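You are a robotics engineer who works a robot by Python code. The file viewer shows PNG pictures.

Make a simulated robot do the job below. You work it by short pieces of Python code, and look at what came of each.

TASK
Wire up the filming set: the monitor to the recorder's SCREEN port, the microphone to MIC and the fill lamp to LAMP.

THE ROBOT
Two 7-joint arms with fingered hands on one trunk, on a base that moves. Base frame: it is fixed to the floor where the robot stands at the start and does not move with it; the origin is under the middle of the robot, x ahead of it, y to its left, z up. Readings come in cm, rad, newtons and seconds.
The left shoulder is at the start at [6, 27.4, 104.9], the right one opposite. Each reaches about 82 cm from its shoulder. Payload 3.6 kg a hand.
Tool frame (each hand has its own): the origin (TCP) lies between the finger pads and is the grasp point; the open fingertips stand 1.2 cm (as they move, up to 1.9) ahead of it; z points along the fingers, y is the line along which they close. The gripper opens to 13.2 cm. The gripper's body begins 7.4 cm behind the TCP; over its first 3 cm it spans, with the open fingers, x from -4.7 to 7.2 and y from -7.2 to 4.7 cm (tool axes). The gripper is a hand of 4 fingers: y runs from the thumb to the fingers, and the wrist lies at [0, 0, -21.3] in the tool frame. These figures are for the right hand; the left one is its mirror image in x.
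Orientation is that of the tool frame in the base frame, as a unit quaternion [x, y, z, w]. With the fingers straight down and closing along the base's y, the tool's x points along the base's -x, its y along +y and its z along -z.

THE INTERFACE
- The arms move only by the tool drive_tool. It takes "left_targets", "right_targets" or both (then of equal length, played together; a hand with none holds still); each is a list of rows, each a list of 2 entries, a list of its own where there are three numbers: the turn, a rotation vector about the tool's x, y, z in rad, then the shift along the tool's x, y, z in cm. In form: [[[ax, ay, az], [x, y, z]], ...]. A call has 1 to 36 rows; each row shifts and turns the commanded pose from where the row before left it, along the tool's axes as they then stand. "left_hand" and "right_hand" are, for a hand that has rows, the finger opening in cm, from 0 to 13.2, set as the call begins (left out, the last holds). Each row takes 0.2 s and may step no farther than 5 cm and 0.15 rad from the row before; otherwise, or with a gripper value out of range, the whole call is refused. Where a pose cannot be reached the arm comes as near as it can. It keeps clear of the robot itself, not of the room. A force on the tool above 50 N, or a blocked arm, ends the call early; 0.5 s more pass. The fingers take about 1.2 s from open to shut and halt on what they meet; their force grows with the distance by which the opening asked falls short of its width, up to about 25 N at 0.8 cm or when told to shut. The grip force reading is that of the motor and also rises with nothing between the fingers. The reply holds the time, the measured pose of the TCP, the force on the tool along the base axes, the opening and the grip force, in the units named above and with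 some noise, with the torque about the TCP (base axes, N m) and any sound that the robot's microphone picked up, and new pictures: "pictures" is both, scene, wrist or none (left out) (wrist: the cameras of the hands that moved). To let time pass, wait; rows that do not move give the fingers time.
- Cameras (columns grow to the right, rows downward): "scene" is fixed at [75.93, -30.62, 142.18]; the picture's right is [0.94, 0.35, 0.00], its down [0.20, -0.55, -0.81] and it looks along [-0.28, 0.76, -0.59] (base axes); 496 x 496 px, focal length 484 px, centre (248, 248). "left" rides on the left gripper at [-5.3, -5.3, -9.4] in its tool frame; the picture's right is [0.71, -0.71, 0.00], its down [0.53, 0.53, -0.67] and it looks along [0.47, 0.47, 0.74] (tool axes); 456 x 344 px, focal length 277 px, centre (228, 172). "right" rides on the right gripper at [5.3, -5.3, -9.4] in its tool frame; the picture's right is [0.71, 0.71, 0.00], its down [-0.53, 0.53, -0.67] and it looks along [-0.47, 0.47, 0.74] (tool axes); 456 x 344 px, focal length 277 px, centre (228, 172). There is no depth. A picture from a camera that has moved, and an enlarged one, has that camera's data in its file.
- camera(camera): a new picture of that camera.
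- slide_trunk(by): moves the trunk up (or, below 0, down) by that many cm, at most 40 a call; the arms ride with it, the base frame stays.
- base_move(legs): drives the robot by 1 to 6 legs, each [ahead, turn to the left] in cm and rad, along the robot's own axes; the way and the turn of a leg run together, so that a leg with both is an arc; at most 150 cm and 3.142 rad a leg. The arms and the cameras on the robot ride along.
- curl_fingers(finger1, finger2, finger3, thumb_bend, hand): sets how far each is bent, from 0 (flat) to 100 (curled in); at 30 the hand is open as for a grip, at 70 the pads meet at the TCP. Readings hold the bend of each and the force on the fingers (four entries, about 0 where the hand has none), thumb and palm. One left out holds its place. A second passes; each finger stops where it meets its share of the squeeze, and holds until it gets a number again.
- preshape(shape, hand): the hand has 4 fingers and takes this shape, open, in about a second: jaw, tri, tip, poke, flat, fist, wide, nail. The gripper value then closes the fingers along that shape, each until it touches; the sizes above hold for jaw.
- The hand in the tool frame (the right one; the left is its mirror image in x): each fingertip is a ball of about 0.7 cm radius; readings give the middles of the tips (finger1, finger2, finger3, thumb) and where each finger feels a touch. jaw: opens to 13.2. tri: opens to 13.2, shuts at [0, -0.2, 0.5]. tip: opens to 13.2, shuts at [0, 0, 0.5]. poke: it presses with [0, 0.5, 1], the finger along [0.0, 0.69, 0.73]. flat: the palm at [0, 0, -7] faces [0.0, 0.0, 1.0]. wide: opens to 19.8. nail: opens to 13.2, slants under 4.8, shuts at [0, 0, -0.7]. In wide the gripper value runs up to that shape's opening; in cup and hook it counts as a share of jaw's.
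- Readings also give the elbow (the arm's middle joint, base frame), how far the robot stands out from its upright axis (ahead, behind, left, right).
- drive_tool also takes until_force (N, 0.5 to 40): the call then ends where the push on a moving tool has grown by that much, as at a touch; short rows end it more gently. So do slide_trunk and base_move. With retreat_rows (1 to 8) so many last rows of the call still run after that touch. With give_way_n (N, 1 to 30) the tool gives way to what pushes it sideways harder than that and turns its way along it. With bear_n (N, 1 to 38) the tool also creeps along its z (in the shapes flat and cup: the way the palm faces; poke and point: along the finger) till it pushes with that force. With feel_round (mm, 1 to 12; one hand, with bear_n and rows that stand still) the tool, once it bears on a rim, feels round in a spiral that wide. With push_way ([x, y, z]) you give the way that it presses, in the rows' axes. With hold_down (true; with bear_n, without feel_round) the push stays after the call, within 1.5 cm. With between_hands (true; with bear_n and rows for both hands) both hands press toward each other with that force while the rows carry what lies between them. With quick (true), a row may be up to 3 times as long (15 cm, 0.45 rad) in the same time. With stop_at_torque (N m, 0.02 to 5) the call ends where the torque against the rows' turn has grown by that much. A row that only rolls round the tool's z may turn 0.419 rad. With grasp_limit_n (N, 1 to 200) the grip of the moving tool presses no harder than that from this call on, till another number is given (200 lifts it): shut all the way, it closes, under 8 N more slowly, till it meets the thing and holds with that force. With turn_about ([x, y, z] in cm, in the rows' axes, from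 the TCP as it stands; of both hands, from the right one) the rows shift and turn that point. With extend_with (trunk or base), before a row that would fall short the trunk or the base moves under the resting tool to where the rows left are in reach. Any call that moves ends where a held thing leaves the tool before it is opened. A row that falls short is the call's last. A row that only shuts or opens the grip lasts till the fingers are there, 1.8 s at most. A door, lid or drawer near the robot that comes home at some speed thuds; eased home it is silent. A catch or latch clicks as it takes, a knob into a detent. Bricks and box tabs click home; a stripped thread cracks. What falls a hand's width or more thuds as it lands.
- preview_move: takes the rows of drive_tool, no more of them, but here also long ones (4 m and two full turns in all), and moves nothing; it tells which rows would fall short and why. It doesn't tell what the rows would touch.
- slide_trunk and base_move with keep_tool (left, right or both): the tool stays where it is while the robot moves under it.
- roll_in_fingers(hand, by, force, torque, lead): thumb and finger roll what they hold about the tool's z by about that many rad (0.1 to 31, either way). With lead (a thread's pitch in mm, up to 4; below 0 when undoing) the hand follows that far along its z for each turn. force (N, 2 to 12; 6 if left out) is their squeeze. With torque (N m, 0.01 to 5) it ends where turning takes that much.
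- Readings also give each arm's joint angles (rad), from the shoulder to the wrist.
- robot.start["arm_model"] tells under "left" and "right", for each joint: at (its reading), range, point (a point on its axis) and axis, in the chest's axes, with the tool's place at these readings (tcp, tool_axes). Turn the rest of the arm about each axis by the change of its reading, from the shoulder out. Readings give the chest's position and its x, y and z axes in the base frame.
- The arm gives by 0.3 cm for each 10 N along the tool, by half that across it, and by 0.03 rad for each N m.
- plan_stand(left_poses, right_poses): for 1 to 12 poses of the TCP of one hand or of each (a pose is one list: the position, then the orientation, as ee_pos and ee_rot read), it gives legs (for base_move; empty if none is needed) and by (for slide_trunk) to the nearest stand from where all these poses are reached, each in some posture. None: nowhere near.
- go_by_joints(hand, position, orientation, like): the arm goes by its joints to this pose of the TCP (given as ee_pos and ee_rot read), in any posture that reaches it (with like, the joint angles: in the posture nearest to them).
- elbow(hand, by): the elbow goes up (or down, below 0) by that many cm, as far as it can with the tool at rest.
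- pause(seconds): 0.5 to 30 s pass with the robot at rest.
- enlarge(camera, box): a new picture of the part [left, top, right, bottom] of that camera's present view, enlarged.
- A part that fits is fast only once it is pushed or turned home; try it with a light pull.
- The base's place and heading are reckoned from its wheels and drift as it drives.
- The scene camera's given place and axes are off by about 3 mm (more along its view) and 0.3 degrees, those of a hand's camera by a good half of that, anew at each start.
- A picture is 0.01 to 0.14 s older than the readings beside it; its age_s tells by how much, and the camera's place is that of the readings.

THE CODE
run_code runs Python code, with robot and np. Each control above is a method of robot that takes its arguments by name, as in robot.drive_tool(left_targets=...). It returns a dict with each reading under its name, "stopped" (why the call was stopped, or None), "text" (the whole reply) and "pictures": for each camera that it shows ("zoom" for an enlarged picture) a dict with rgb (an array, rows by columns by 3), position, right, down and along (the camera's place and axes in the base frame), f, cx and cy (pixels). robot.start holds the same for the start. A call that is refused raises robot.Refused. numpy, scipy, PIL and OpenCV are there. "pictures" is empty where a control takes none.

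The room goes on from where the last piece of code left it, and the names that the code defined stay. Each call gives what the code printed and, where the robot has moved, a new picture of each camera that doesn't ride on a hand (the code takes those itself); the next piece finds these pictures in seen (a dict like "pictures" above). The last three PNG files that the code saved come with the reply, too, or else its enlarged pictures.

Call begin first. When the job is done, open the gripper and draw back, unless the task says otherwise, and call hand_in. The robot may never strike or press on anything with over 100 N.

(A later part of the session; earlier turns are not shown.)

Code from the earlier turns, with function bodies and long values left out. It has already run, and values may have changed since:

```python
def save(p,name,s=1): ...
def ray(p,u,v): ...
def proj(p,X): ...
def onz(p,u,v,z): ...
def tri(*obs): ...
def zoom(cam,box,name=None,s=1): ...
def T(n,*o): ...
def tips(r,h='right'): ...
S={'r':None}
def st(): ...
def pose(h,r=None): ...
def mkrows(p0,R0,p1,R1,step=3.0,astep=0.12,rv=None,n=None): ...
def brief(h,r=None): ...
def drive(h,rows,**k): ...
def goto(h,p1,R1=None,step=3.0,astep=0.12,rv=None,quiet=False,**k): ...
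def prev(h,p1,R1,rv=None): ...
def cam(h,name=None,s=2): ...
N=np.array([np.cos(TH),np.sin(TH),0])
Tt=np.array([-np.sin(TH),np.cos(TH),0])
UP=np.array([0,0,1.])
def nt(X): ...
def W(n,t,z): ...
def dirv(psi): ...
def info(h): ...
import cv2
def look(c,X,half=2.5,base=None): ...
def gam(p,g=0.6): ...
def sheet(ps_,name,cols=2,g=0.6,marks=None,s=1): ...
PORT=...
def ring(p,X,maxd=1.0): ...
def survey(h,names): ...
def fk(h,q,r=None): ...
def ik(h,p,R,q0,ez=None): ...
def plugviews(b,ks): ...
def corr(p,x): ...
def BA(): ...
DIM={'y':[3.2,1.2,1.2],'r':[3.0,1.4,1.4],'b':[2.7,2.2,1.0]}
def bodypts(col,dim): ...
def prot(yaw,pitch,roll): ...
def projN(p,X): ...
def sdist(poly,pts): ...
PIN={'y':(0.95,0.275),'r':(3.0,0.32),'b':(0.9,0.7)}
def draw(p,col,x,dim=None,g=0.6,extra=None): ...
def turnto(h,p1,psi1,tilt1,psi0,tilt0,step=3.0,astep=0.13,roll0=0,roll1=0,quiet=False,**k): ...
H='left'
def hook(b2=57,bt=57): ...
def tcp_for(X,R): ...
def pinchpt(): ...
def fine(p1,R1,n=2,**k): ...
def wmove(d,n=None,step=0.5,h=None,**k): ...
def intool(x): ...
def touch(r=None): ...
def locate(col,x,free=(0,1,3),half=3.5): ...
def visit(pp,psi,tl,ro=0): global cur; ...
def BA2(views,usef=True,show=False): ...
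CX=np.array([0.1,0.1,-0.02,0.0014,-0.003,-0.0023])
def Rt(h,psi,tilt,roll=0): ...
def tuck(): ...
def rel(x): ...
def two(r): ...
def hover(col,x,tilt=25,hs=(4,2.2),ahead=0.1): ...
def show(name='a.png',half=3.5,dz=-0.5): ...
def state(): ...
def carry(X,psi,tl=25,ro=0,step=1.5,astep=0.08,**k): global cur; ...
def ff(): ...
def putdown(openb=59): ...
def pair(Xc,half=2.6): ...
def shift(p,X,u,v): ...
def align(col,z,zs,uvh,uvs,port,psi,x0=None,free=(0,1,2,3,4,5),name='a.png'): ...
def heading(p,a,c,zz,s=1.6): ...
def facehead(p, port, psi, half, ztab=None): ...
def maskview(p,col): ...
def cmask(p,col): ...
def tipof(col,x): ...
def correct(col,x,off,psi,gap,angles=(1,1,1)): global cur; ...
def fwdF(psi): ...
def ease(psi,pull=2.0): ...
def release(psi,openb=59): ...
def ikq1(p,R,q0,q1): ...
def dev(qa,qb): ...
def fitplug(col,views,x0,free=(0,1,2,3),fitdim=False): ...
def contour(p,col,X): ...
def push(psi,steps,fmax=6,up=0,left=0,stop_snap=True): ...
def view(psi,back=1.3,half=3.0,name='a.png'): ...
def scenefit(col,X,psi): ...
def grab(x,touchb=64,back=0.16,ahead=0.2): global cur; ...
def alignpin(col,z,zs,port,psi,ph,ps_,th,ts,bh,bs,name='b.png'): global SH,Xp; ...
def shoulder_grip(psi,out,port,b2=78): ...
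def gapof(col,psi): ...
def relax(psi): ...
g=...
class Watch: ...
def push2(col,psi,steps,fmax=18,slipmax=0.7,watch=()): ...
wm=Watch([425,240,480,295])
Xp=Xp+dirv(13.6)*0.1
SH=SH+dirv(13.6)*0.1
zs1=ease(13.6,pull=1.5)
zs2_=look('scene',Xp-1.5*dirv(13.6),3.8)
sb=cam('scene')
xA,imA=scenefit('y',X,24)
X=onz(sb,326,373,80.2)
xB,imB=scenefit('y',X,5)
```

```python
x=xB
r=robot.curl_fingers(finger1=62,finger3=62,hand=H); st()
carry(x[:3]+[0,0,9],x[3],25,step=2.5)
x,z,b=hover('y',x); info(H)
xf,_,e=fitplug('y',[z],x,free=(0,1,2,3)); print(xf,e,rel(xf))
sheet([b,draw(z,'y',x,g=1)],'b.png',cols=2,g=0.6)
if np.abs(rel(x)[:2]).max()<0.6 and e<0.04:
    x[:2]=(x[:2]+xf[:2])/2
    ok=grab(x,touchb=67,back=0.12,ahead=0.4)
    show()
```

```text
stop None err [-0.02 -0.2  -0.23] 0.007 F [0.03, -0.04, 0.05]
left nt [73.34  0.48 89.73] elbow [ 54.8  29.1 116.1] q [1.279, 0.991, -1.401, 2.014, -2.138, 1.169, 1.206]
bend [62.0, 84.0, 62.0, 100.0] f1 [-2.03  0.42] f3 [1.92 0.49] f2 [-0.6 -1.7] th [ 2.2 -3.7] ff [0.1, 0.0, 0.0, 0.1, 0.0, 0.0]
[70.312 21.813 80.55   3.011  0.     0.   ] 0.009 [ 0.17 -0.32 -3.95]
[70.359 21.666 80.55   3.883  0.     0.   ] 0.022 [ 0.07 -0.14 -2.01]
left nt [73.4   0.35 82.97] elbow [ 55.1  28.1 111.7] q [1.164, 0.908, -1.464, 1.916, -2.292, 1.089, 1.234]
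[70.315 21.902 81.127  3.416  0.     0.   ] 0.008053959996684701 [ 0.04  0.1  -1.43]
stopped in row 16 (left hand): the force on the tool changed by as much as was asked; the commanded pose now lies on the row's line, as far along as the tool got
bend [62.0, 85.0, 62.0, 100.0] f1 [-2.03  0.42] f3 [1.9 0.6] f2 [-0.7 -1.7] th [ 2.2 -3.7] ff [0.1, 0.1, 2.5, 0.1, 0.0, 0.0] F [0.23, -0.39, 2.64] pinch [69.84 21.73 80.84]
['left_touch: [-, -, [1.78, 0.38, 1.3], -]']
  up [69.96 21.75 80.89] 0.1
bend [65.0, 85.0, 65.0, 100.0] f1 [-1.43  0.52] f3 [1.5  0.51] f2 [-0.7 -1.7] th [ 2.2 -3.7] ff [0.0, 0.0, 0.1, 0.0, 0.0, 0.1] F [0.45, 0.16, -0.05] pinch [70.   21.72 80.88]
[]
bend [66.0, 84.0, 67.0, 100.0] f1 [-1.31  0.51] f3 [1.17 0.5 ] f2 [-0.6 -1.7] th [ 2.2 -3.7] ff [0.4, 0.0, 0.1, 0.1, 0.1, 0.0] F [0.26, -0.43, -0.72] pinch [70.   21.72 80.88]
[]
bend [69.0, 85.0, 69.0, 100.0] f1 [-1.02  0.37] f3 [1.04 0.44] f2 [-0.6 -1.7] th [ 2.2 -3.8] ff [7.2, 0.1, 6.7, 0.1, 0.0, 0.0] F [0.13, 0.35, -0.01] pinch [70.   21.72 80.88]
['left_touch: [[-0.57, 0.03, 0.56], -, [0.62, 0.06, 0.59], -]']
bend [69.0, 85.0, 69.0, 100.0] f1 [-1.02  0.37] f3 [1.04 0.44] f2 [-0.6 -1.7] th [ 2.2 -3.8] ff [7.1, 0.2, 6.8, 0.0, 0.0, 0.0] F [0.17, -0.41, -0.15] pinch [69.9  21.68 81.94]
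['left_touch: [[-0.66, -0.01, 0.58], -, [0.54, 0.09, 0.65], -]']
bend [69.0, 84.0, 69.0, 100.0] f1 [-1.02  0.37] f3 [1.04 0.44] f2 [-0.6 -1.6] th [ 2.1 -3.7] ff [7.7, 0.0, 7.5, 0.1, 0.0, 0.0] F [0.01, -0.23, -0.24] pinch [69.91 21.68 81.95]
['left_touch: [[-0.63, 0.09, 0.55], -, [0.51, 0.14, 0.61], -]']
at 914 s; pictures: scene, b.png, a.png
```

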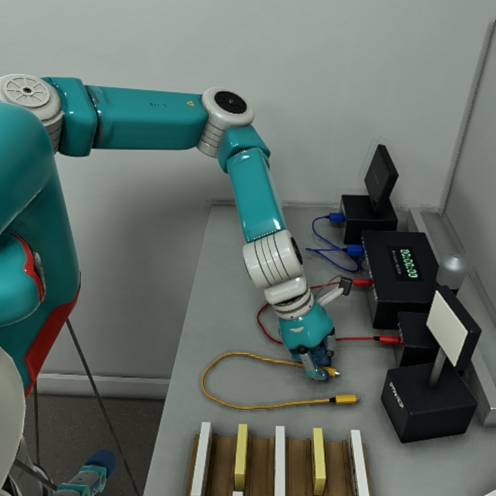

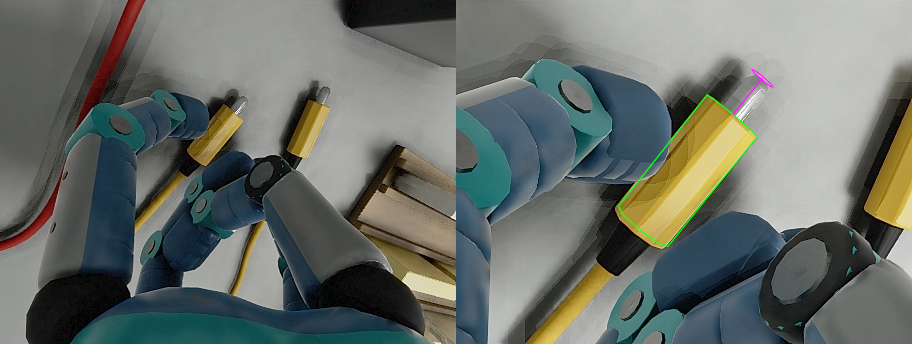

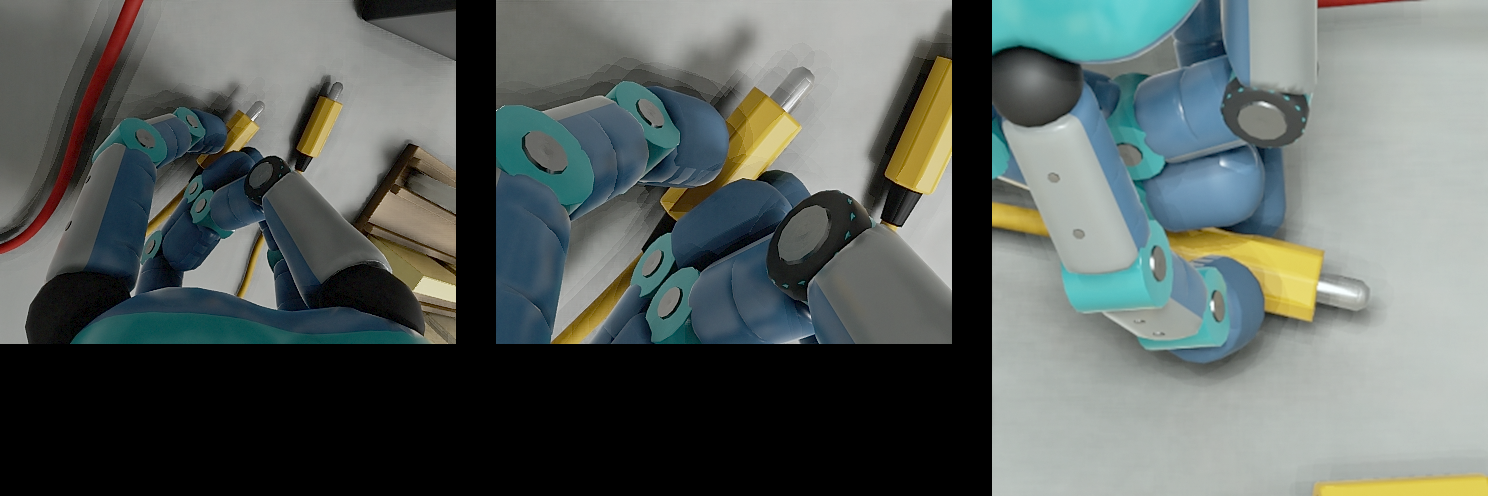

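```python
wmove([0,0,8],step=1); st()
carry(W(77,14.3,90),17)
s0=cam('scene')
carry(PORT['LAMP']-4.4*dirv(17)+[0,0,0.35],17,step=1)
robot.pause(seconds=1)
b,z,zs=pair(PORT['LAMP']-2.2*dirv(17),3.2)
sheet([z,zs],'a.png',cols=2,g=0.55,s=1.6)
```

```text
stop None err [-0.05 -0.02  0.17] 0.007 F [0.16, -0.42, -0.26]
left nt [76.75 14.29 90.58] elbow [ 49.2  35.2 117.6] q [1.189, 1.258, -1.344, 1.927, -2.049, 1.075, 1.101]
bend [69.0, 84.0, 69.0, 100.0] f1 [-0.92  0.46] f3 [1.04 0.44] f2 [-0.6 -1.6] th [ 2.1 -3.7] ff [6.4, 0.0, 6.7, 0.0, 0.0, 0.0]
stop None err [ 0.03 -0.02  0.08] 0.005 F [0.12, -0.1, -0.47]
left nt [78.07 14.35 84.85] elbow [ 50.4  34.3 114.6] q [1.1, 1.162, -1.37, 1.806, -2.149, 0.998, 1.112]
bend [69.0, 84.0, 69.0, 100.0] f1 [-0.92  0.46] f3 [1.04 0.44] f2 [-0.6 -1.6] th [ 2.1 -3.7] ff [6.5, 0.1, 6.6, 0.0, 0.1, 0.0]
at 923 s; pictures: scene, a.png
```

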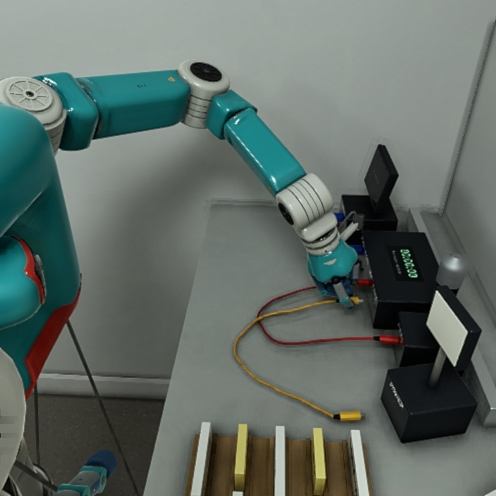

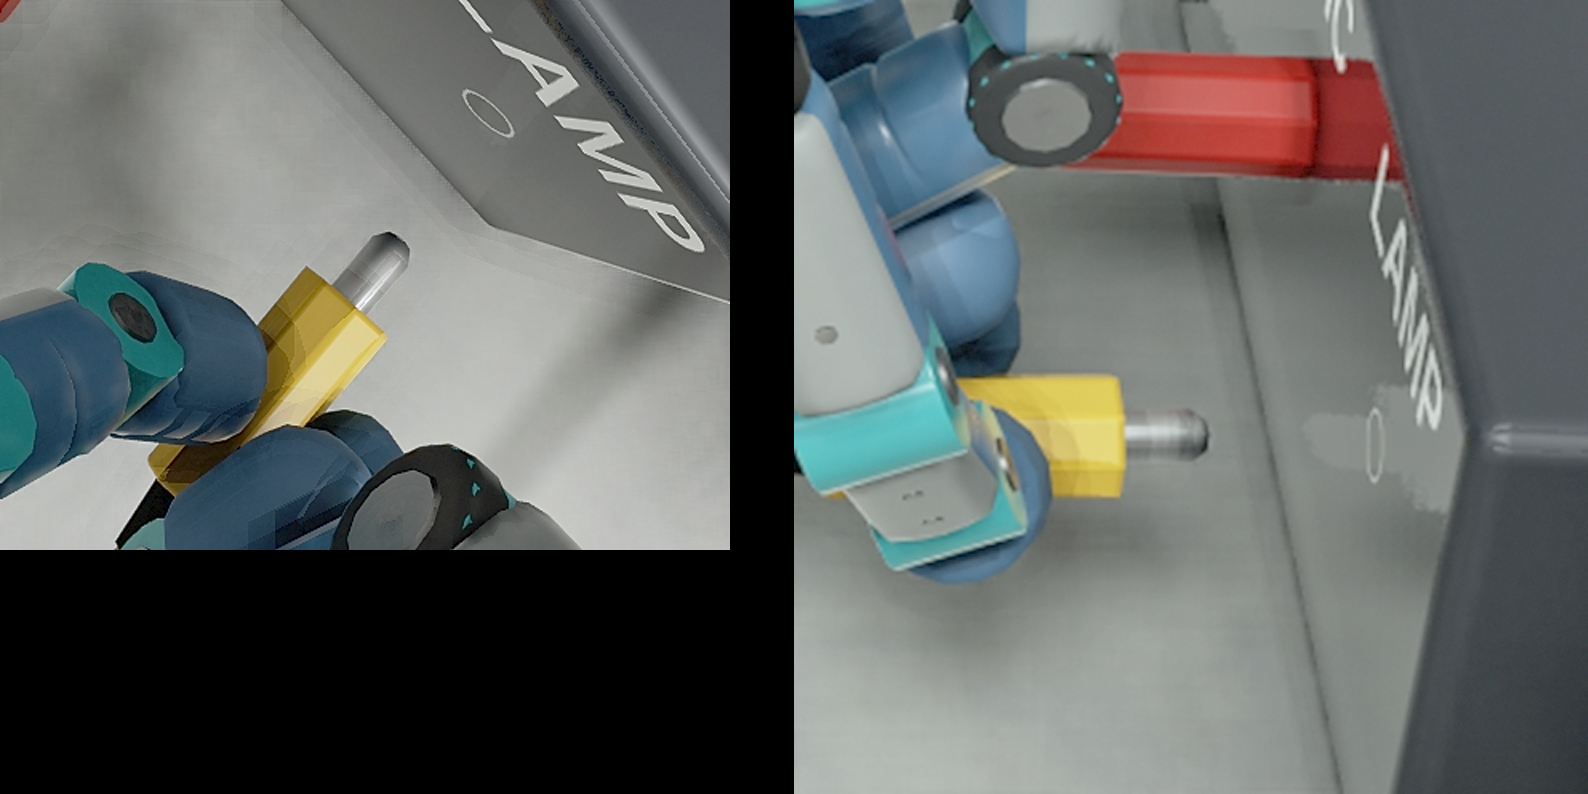

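```python
PIN['y']=(0.92,0.275)
x,off,xb,offb=alignpin('y',z,zs,'LAMP',17,(488,113),(1375,446),(399,238),(1208,434),(346,302),(1121,436))
x[3:5]=xb[3:5]; x[:3]=tipof('y',x)*0+ (Xp+dirv(17)*off[0]+np.cross(UP,dirv(17))*off[1]+UP*off[2])-prot(*x[3:6]).apply([DIM['y'][0]/2+PIN['y'][0],0,0])
x1=correct('y',x,off,17,0.45,angles=(1,1,0))
b,z,zs=view(17,1.6,2.8)
```

```text
picked: off [-1.71 -0.08  0.15] yaw 19.0 pitch 2.7 pin 0.91 [0.01, 0.01] [0.04, 0.04] SH [0.305 0.315 0.36 ]
body fit: off [-1.72 -0.11  0.15] [18.2  2.5 10.8] 0.007 rel [ 0.33 -0.13 -0.38]
at 926 s; pictures: scene, b.png, a.png
```

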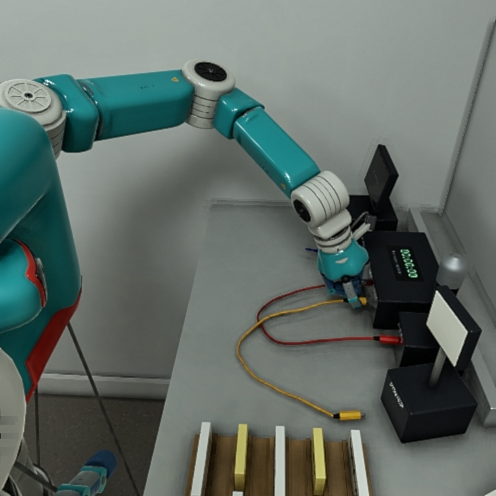

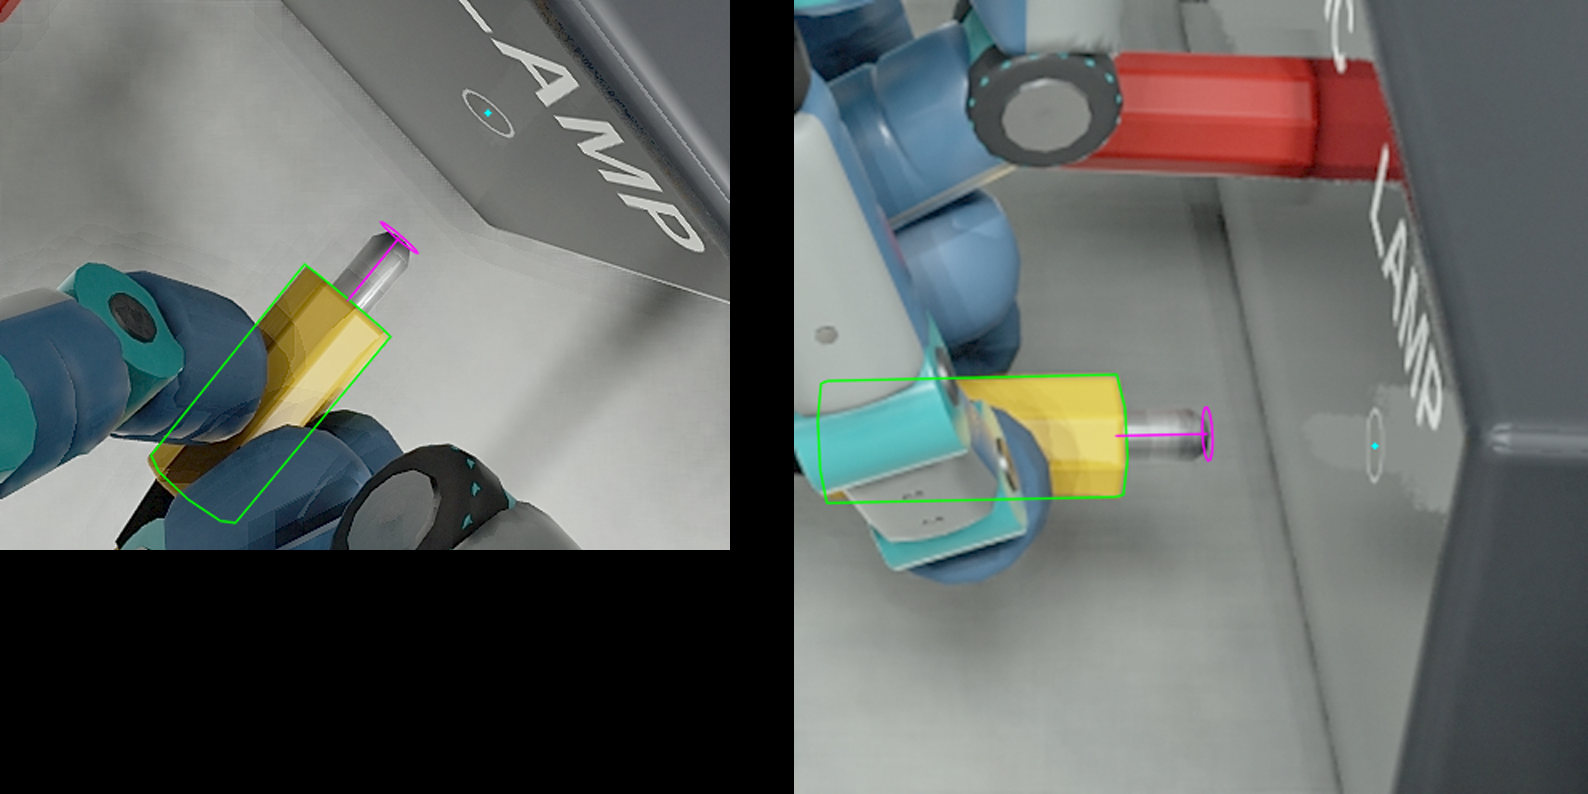

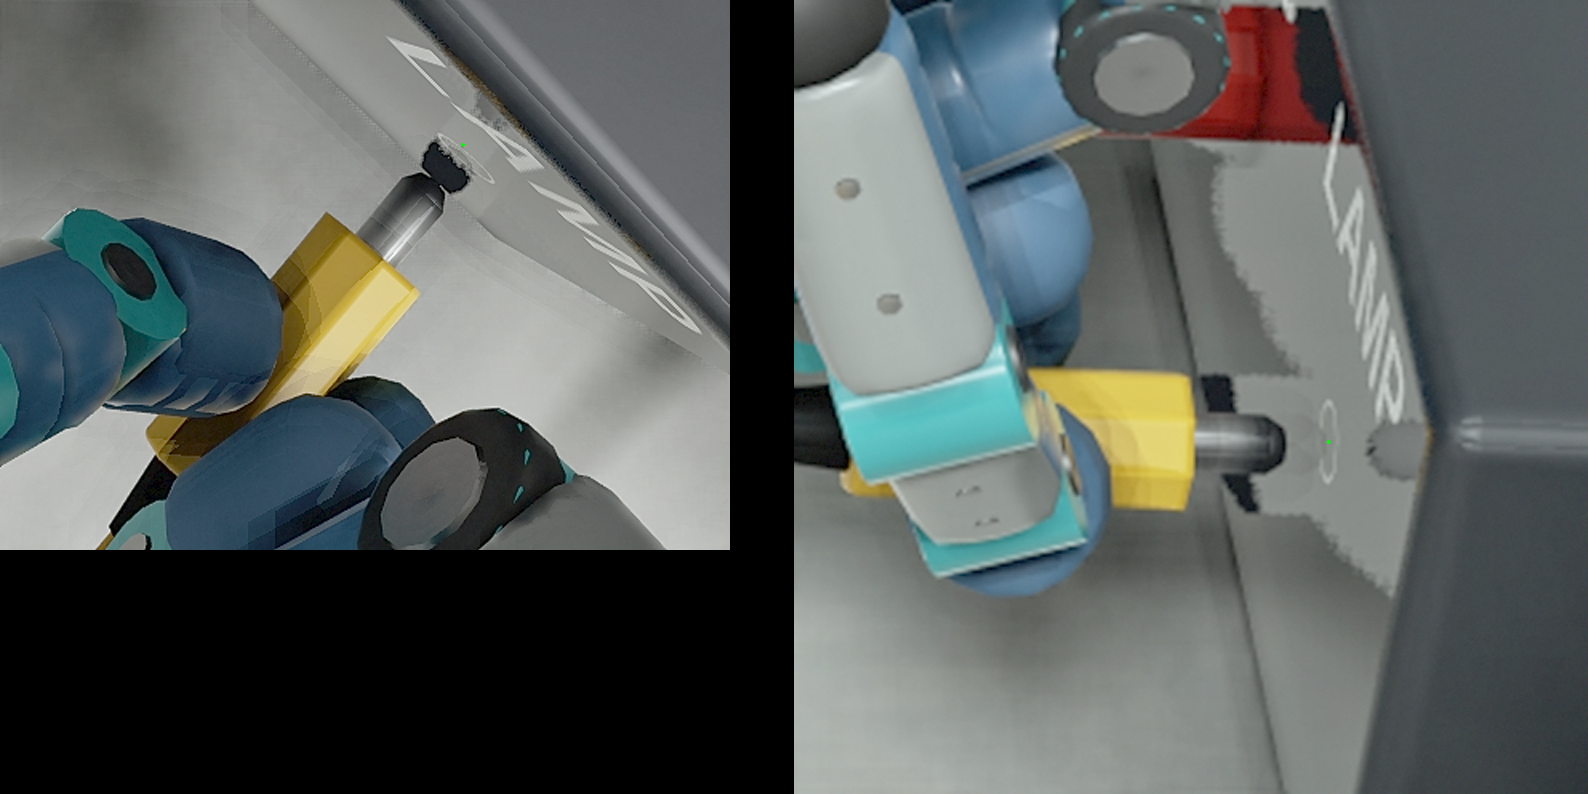

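```python
x,off,xb,offb=alignpin('y',z,zs,'LAMP',17,(466,158),(1328,442),(433,179),(1285,445),(372,252),(1190,441))
if np.abs(off[1:]).max()<0.15:
    push(17,[0.45],4.5,up=-off[2],left=-off[1])
    sn=push2('y',17,[0.15]*12,fmax=12,slipmax=0.45)
    b,z,zs=view(17,1.6,2.8)
```

```text
picked: off [-0.36  0.07 -0.12] yaw 17.4 pitch -0.8 pin 0.9 [0.0, 0.0] [0.05, 0.05] SH [0.275 0.258 0.294]
body fit: off [-0.36  0.06 -0.1 ] [17.4  0.5 10.6] 0.008 rel [ 0.3  -0.32 -0.44]
0.45 F [-0.  -0.1 -0.3] fwd -2.49 [0.1, 0.0, 0.0, 0.1, 0.0, 0.0] stopped in row 5 (left hand): the held thing left the tool; the commanded pose is now the measured one []
[]
gap None
0.15 F [ 0.1 -0.1 -0. ] fwd -2.43 [0.0, 0.1, 0.0, 0.1, 0.1, 0.1] None []
[]
Traceback (most recent call last):
  File "code104", line 5, in <module>
    sn=push2('y',17,[0.15]*12,fmax=12,slipmax=0.45)
  File "code99", line 13, in push2
    sn=push(psi,[s],fmax); g=gapof(col,psi); slip=((pinchpt()-Xp)@d-f0)-(g0-g); mv=[w.moved() for w in watch]
                                                                         ~~^~
TypeError: unsupported operand type(s) for -: 'NoneType' and 'NoneType'
at 930 s; pictures: scene, b.png
```

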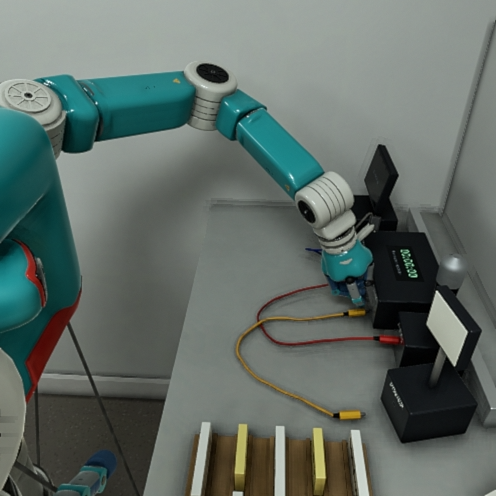

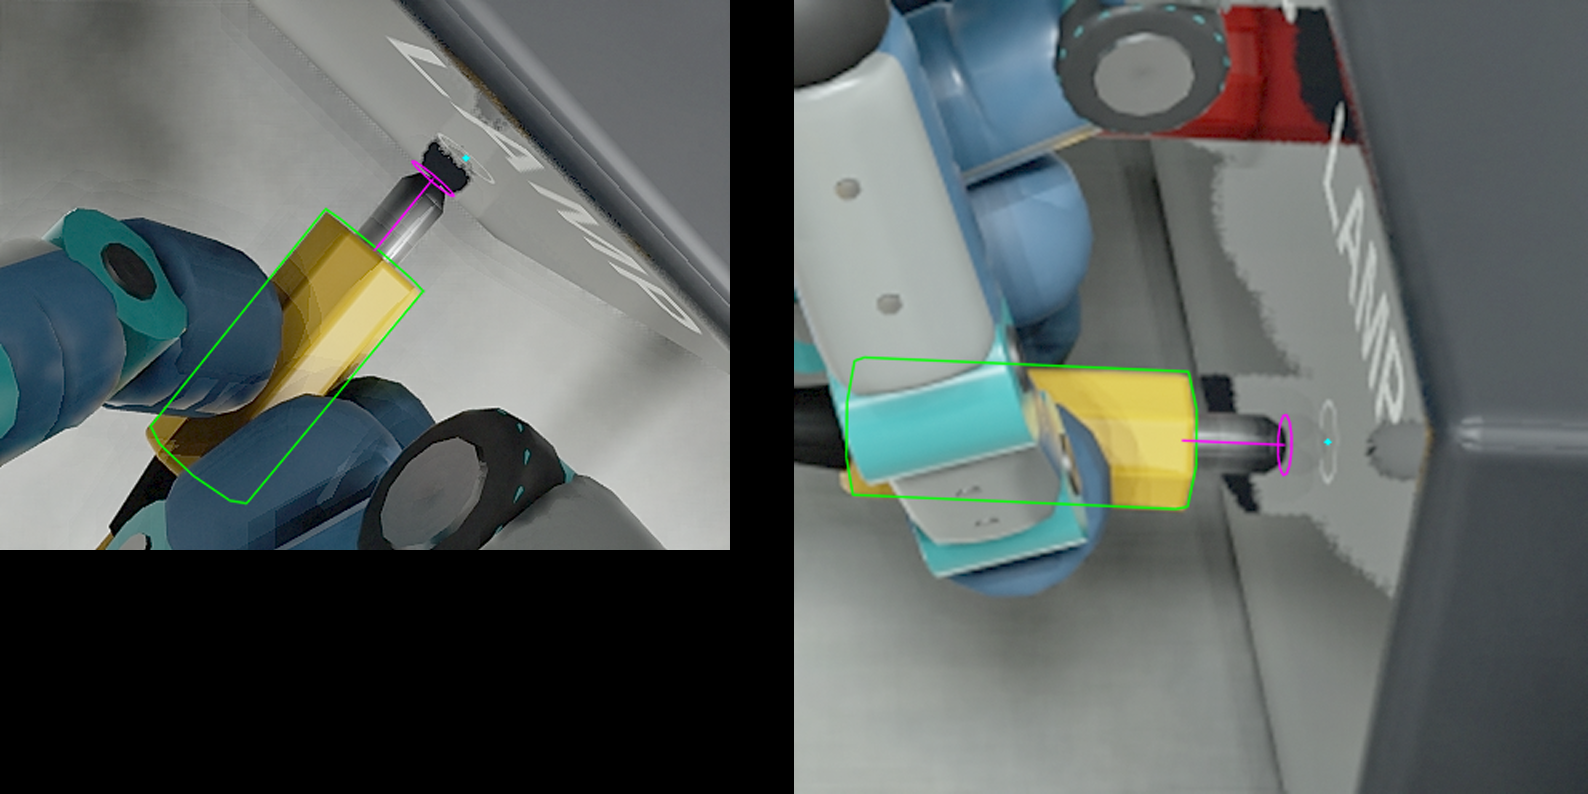

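```python
state()
for b2 in [63,63]: r=robot.curl_fingers(finger1=b2,finger3=b2,hand=H)
st(); wmove(-dirv(17)*1.5+UP*2,step=0.7); st()
sb=cam('scene'); X=onz(sb,356,313,80.2)
x,im=scenefit('y',X,22)
x,e,z,b=locate('y',x); print(x,nt(x[:3]),e)
sheet([im,b,draw(z,'y',x,g=1)],'a.png',cols=3,g=0.6)
```

```text
bend [73.0, 84.0, 72.0, 100.0] f1 [-0.43  0.14] f3 [0.51 0.16] f2 [-0.6 -1.6] th [ 2.2 -3.7] ff [0.0, 0.1, 0.0, 0.1, 0.1, 0.0] F [0.51, -0.01, 0.08] pinch [72.49 37.11 84.31]
[]
scene [72.124 37.439 80.2   28.586  0.     0.   ] [79.919 14.716 80.2  ] 0.028
[72.197 37.545 80.55  28.999  0.     0.   ] [80.02  14.796 80.55 ] 0.012901815427251644
at 935 s; pictures: scene, a.png
```

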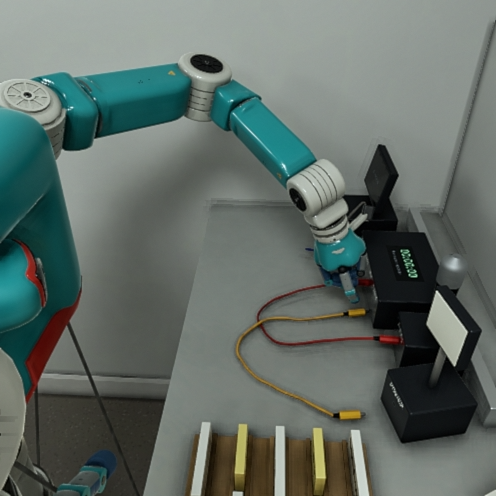

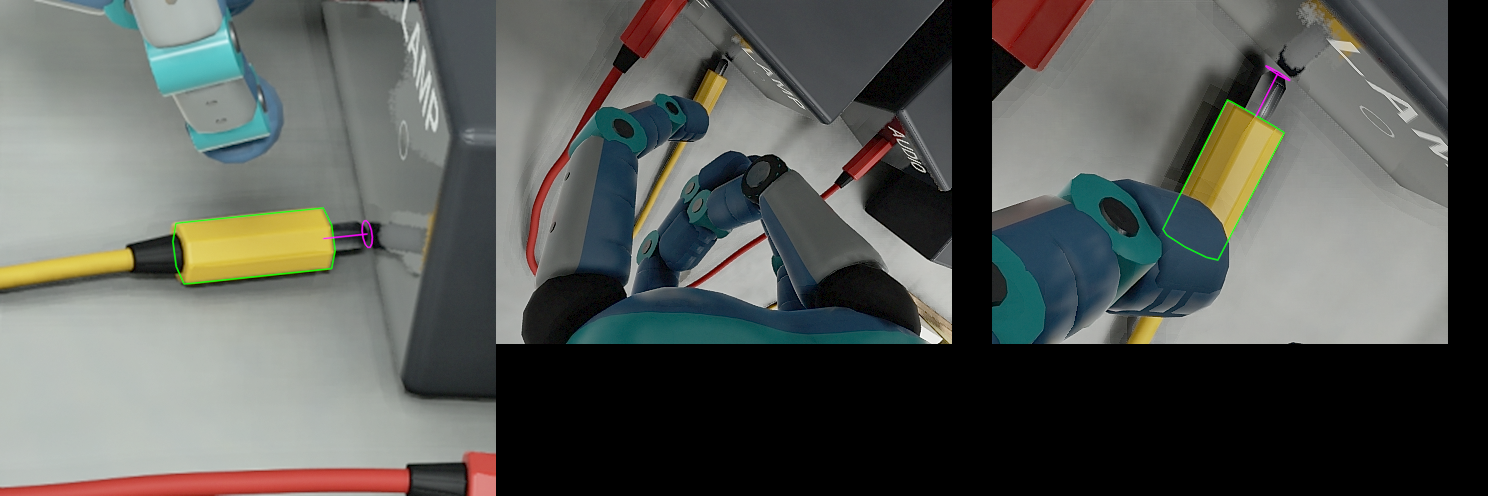

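```python
r=robot.curl_fingers(finger1=69,finger3=69,hand=H); st(); print(two(S['r']))
cur=(17,22.5,0)
X=x[:3]-0.7*dirv(x[3])
R1=Rt(H,x[3],25); fine(tcp_for(X+UP*2.6,R1),R1,step=0.6); cur=(x[3],25,0); state()
r=wmove([0,0,-2.0],step=0.08,until_force=1.5); print(r['stopped']); state()
show('b.png')
```

```text
bend [69.0, 85.0, 69.0, 100.0] f1 [-0.8   0.57] f3 [0.79 0.63] f2 [-0.7 -1.7] th [ 2.2 -3.7] ff [0.0, 0.1, 0.0, 0.0, 0.0, 0.0]
bend [69.0, 85.0, 69.0, 100.0] f1 [-0.8   0.57] f3 [0.79 0.63] f2 [-0.7 -1.7] th [ 2.2 -3.7] ff [0.0, 0.0, 0.0, 0.0, 0.0, 0.0] F [0.01, 0.17, -0.22] pinch [71.62 37.26 83.11]
[]
stopped in row 23 (left hand): the force on the tool changed by as much as was asked; the commanded pose now lies on the row's line, as far along as the tool got
bend [68.0, 85.0, 69.0, 100.0] f1 [-1.02  0.5 ] f3 [0.79 0.54] f2 [-0.8 -1.7] th [ 2.2 -3.7] ff [0.1, 0.0, 0.6, 0.1, 0.1, 0.1] F [0.27, 0.33, 1.48] pinch [71.58 37.24 81.74]
['left_touch: [-, -, [0.35, 0.19, 0.91], -]']
at 947 s; pictures: scene, b.png
```

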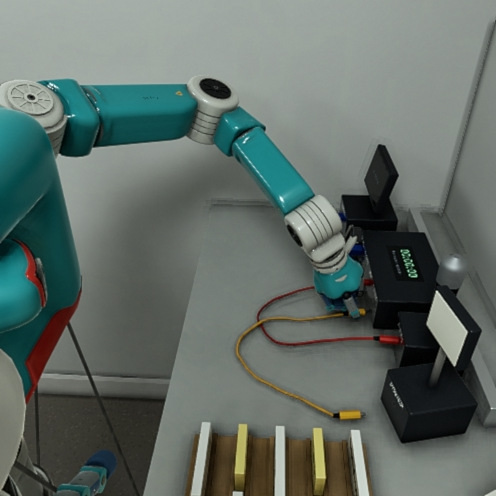

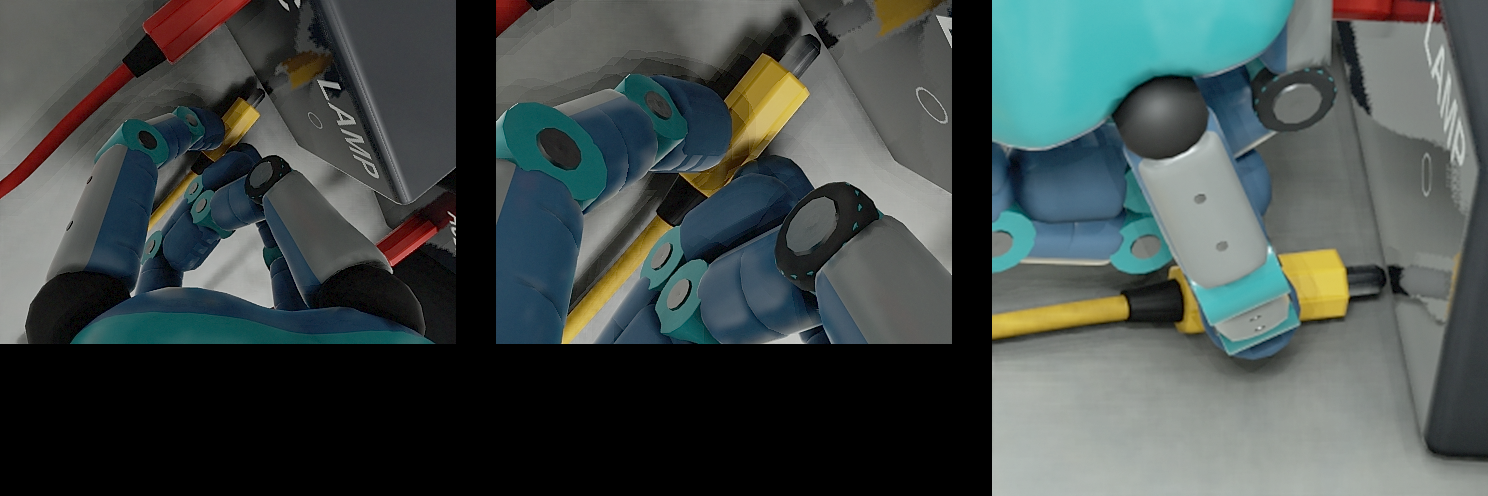

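```python
wmove([0,0,-0.25],step=0.1); state()
r=wmove(-dirv(29)*2.0,step=0.3); print(r['stopped']); state()
r=wmove(-N*2.0-Tt*1.8,step=0.3); print(r['stopped']); state()
r=robot.curl_fingers(finger1=62,finger3=62,hand=H); st()
wmove([0,0,2],step=0.5); st()
x0=np.r_[pinchpt()[:2]+0.7*dirv(29)[:2],80.55,29,0,0]
x,e,z,b=locate('y',x0); print(x,nt(x[:3]),e)
sheet([b,draw(z,'y',x,g=1)],'a.png',cols=2,g=0.6)
```

```text
bend [67.0, 85.0, 70.0, 100.0] f1 [-1.09  0.73] f3 [0.71 0.36] f2 [-0.7 -1.7] th [ 2.2 -3.7] ff [1.9, 0.0, 1.2, 0.0, 0.0, 0.1] F [0.19, 0.04, 3.12] pinch [71.53 37.22 81.55]
['left_touch: [[-0.61, 0.08, 1.02], -, [0.42, 0.2, 0.77], -]']
None
bend [66.0, 85.0, 70.0, 100.0] f1 [-1.04  0.84] f3 [0.71 0.36] f2 [-0.7 -1.7] th [ 2.2 -3.7] ff [1.5, 0.0, 2.1, 0.0, 0.0, 0.1] F [0.99, 0.3, 2.97] pinch [70.05 36.36 81.45]
['left_touch: [[-0.59, 0.11, 0.93], -, [0.41, 0.19, 0.89], -]']
None
bend [66.0, 85.0, 70.0, 100.0] f1 [-1.07  0.79] f3 [0.76 0.37] f2 [-0.6 -1.7] th [ 2.2 -3.8] ff [5.1, 0.1, 5.0, 0.0, 0.0, 0.0] F [-0.13, -0.21, 1.81] pinch [68.45 33.88 81.33]
['left_touch: [[-0.69, 0.04, 0.98], -, [0.48, 0.1, 0.78], -]']
[69.543 34.253 80.55  21.652  0.     0.   ] [76.519 12.424 80.55 ] 0.011408346652102126
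at 958 s; pictures: scene, a.png
```

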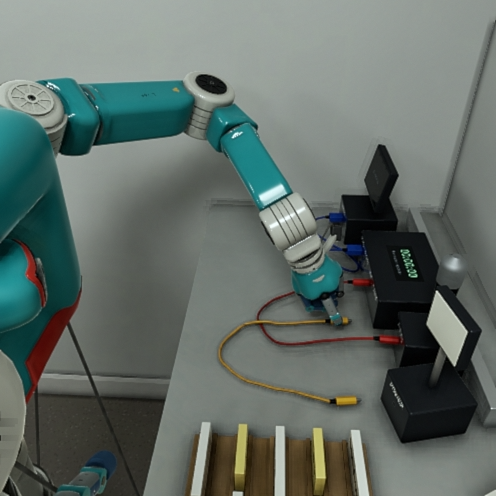

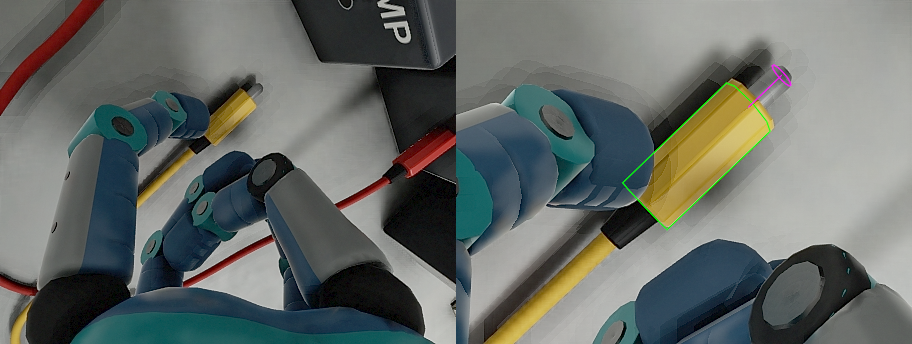

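```python
def grab2(x,ahead=0.4,final=80):
    global cur
    d=x[:3]-ahead*dirv(x[3])-pinchpt()
    wmove([d[0],d[1],81.9-pinchpt()[2]]); st()
    robot.curl_fingers(finger1=64,finger3=64,hand=H); st()
    r=wmove([0,0,-1.6],step=0.06,until_force=1.2); print(r['stopped']); state()
    if pinchpt()[2]>81.4: print('too high'); return False
    if S['r'][H+'_mean force'][2]>1.8: wmove([0,0,0.05]); state()
    for b2 in [67,72,78]:
        r=robot.curl_fingers(finger1=b2,finger3=b2,hand=H); state()
    r=wmove([0,0,0.8],step=0.2); st(); state()
    r=robot.curl_fingers(finger1=final,finger3=final,hand=H); state()
    cur=(x[3],25,0); return True
def inhand(col):
    X=pinchpt(); b=cam(H); z=corr(look(H,X+dirv(cur[0])*0.7,3.0,b),CX); zs=look('scene',X+dirv(cur[0])*0.7-SH,3.5); q=dict(zs); q['position']=zs['position']+SH
    x,_,e=fitplug(col,[z,q],np.r_[X+dirv(cur[0])*0.4-UP*0.3,cur[0],0,0],free=(0,1,2,3,4,5)); print('in hand',rel(x),x[3:].round(1),round(e,3))
    sheet([draw(z,col,x,g=0.6),draw(q,col,x,g=0.6)],'a.png',g=1,s=1.3); return x
x,z,b=hover('y',x,hs=(2.2,))
xf,_,e=fitplug('y',[z],x,free=(0,1,2,3)); print(xf,e,rel(xf))
x[:2]=(x[:2]+xf[:2])/2
grab2(x); inhand('y')
```

```text
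[69.603 34.327 80.55  21.239  0.     0.   ] 0.022 [ 0.18  0.04 -2.11]
[69.6   34.538 81.036 21.012  0.     0.   ] 0.010303735498294667 [ 0.25  0.24 -1.63]
stopped in row 21 (left hand): the force on the tool changed by as much as was asked; the commanded pose now lies on the row's line, as far along as the tool got
bend [64.0, 84.0, 64.0, 100.0] f1 [-1.55  0.44] f3 [1.67 0.49] f2 [-0.7 -1.6] th [ 2.2 -3.7] ff [0.3, 0.0, 1.5, 0.0, 0.1, 0.1] F [0.32, -0.59, 2.31] pinch [69.17 34.21 81.02]
['left_touch: [[-1.49, 0.39, 1.36], -, [1.62, 0.37, 1.3], -]']
bend [64.0, 84.0, 66.0, 100.0] f1 [-1.68  0.45] f3 [1.29 0.54] f2 [-0.6 -1.6] th [ 2.2 -3.7] ff [0.3, 0.0, 0.0, 0.1, 0.1, 0.1] F [0.2, -0.55, 1.0] pinch [69.26 34.3  80.96]
[]
bend [71.0, 84.0, 64.0, 100.0] f1 [-0.68  0.39] f3 [1.68 0.5 ] f2 [-0.7 -1.7] th [ 2.2 -3.7] ff [1.0, 0.1, 1.3, 0.1, 0.0, 0.0] F [0.38, 0.15, 0.15] pinch [69.26 34.28 80.93]
['left_touch: [[-0.14, -0.02, 0.54], -, [1.21, 0.09, 0.65], -]']
bend [71.0, 85.0, 64.0, 100.0] f1 [-0.45  0.38] f3 [1.6  0.75] f2 [-0.7 -1.7] th [ 2.2 -3.7] ff [3.9, 0.0, 7.4, 0.0, 0.0, 0.0] F [-0.94, 0.28, 3.27] pinch [69.16 34.33 81.14]
['left_touch: [[-0.1, 0.07, 0.52], -, [1.3, 0.16, 1.13], -]']
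bend [71.0, 84.0, 64.0, 100.0] f1 [-0.43  0.29] f3 [1.53 0.72] f2 [-0.7 -1.7] th [ 2.2 -3.7] ff [6.5, 0.0, 9.2, 0.0, 0.0, 0.1] F [0.16, -1.1, 2.61] pinch [69.2  34.21 81.11]
['left_touch: [[-0.03, -0.08, 0.47], -, [1.19, 0.18, 0.94], -]']
bend [71.0, 84.0, 64.0, 100.0] f1 [-0.43  0.29] f3 [1.53 0.72] f2 [-0.6 -1.7] th [ 2.2 -3.7] ff [6.6, 0.1, 6.5, 0.0, 0.1, 0.0] F [0.12, 0.62, -0.36] pinch [69.28 34.39 81.7 ]
['left_touch: [[-0.17, 0.0, 0.55], -, [0.99, 0.14, 0.68], -]']
bend [72.0, 84.0, 64.0, 100.0] f1 [-0.43  0.29] f3 [1.53 0.72] f2 [-0.6 -1.7] th [ 2.2 -3.7] ff [7.5, 0.0, 7.6, 0.0, 0.0, 0.0] F [0.24, 0.22, -0.21] pinch [69.28 34.39 81.7 ]
['left_touch: [[-0.18, 0.07, 0.51], -, [1.11, 0.07, 0.68], -]']
in hand [ 0.5  -0.57 -0.33] [29.5  1.1 14.1] 0.013
at 980 s; pictures: scene, a.png
```

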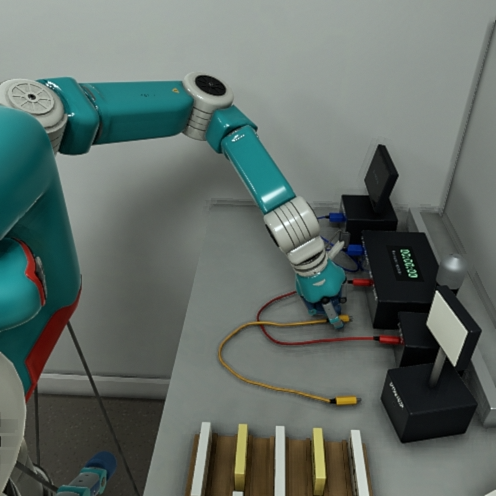

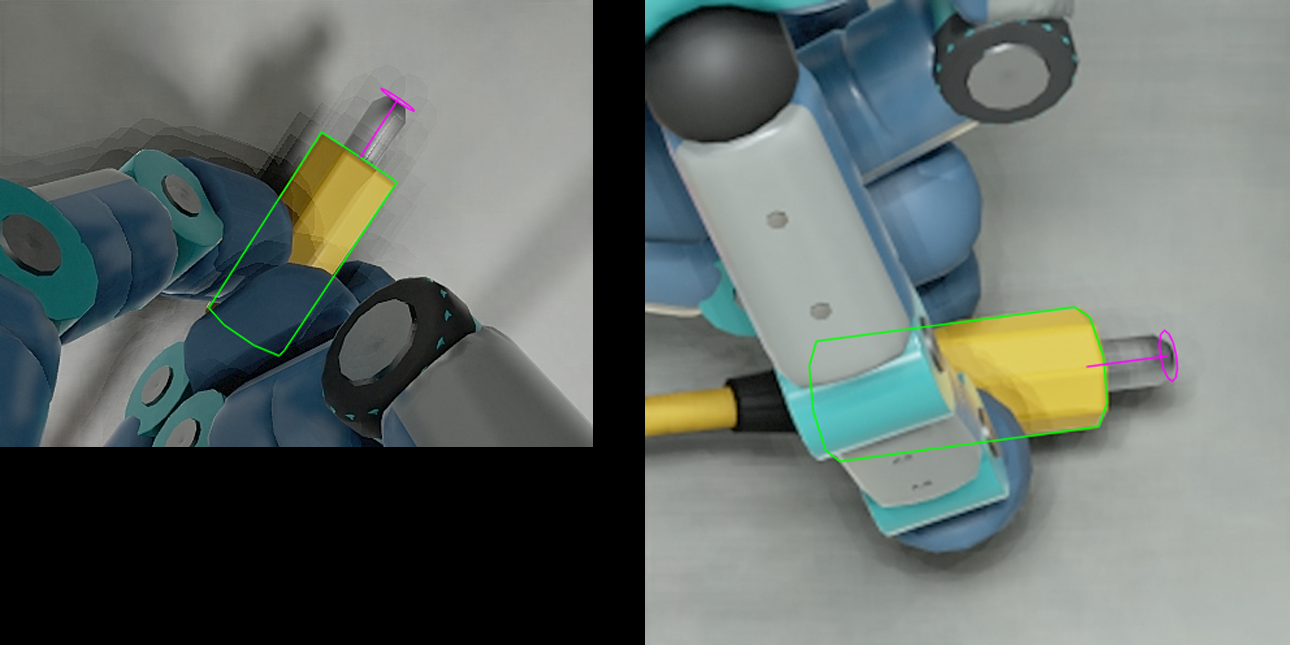

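```python
wmove([0,0,2.0],step=0.5); st()
l17=np.cross(UP,dirv(17))
carry(PORT['LAMP']-4.4*dirv(17)+l17*0.5+[0,0,0.3],9,step=0.8)
robot.pause(seconds=1)
b,z,zs=pair(PORT['LAMP']-2.0*dirv(17),3.0)
sheet([z,zs],'a.png',cols=2,g=0.55,s=1.6)
```

```text
stop None err [-0.06 -0.   -0.15] 0.005 F [0.21, -0.48, 0.17]
left nt [77.98 14.92 84.57] elbow [ 49.6  35.  114.8] q [1.098, 1.203, -1.384, 1.798, -2.091, 0.909, 0.929]
bend [72.0, 85.0, 64.0, 100.0] f1 [-0.43  0.29] f3 [1.53 0.72] f2 [-0.6 -1.7] th [ 2.2 -3.7] ff [7.4, 0.0, 7.4, 0.0, 0.0, 0.0]
at 985 s; pictures: scene, a.png
```

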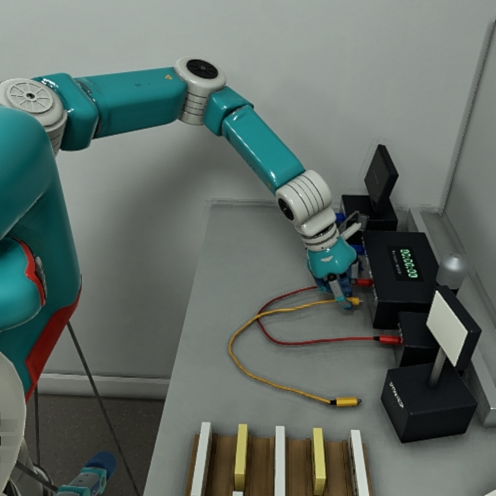

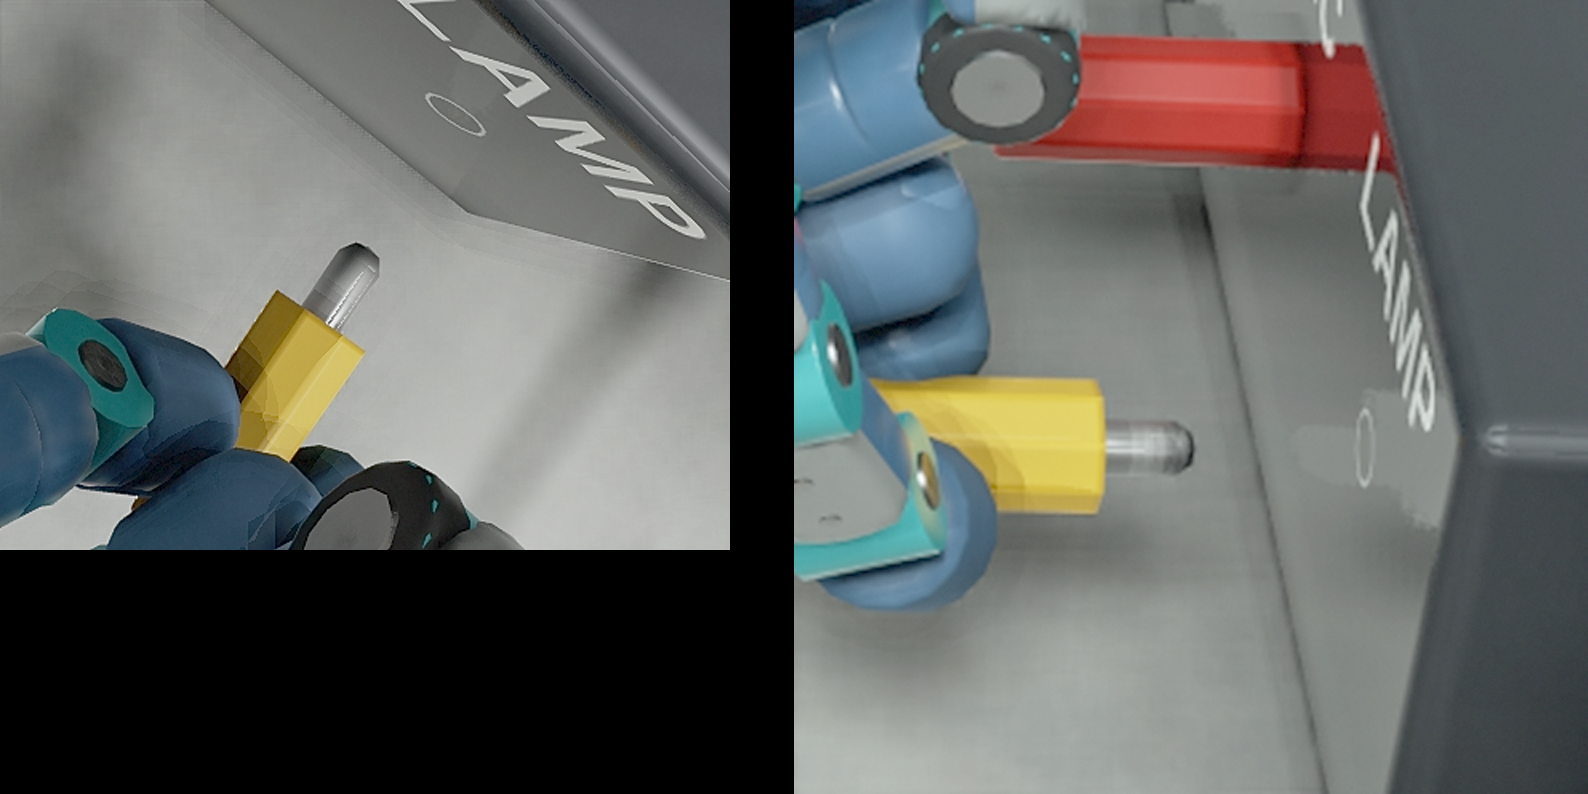

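```python
def usebody(col,x,off,xb,psi):
    x=x.copy(); x[3:5]=xb[3:5]
    x[:3]=Xp+dirv(psi)*off[0]+np.cross(UP,dirv(psi))*off[1]+UP*off[2]-prot(*x[3:6]).apply([DIM[col][0]/2+PIN[col][0],0,0]); return x
x,off,xb,offb=alignpin('y',z,zs,'LAMP',17,(455.5,114.5),(1365,448),(367,248),(1193,447),(320,321),(1101,446))
x1=correct('y',usebody('y',x,off,xb,17),off,17,0.4,angles=(1,1,0)); state()
b,z,zs=view(17,1.6,2.8)
```

```text
picked: off [-1.64 -0.01 -0.06] yaw 18.0 pitch 1.1 pin 0.91 [0.0, 0.0] [0.02, 0.02] SH [0.109 0.295 0.342]
body fit: off [-1.64 -0.05 -0.07] [ 15.8   1.2 -23. ] 0.006 rel [ 0.37 -0.45 -0.27]
bend [72.0, 84.0, 64.0, 100.0] f1 [-0.43  0.29] f3 [1.53 0.72] f2 [-0.6 -1.7] th [ 2.2 -3.7] ff [7.3, 0.1, 7.5, 0.1, 0.1, 0.0] F [0.52, -0.14, -0.06] pinch [71.67 37.4  84.28]
['left_touch: [[-0.08, 0.05, 0.5], -, [1.12, 0.1, 0.66], -]']
at 987 s; pictures: scene, b.png, a.png
```

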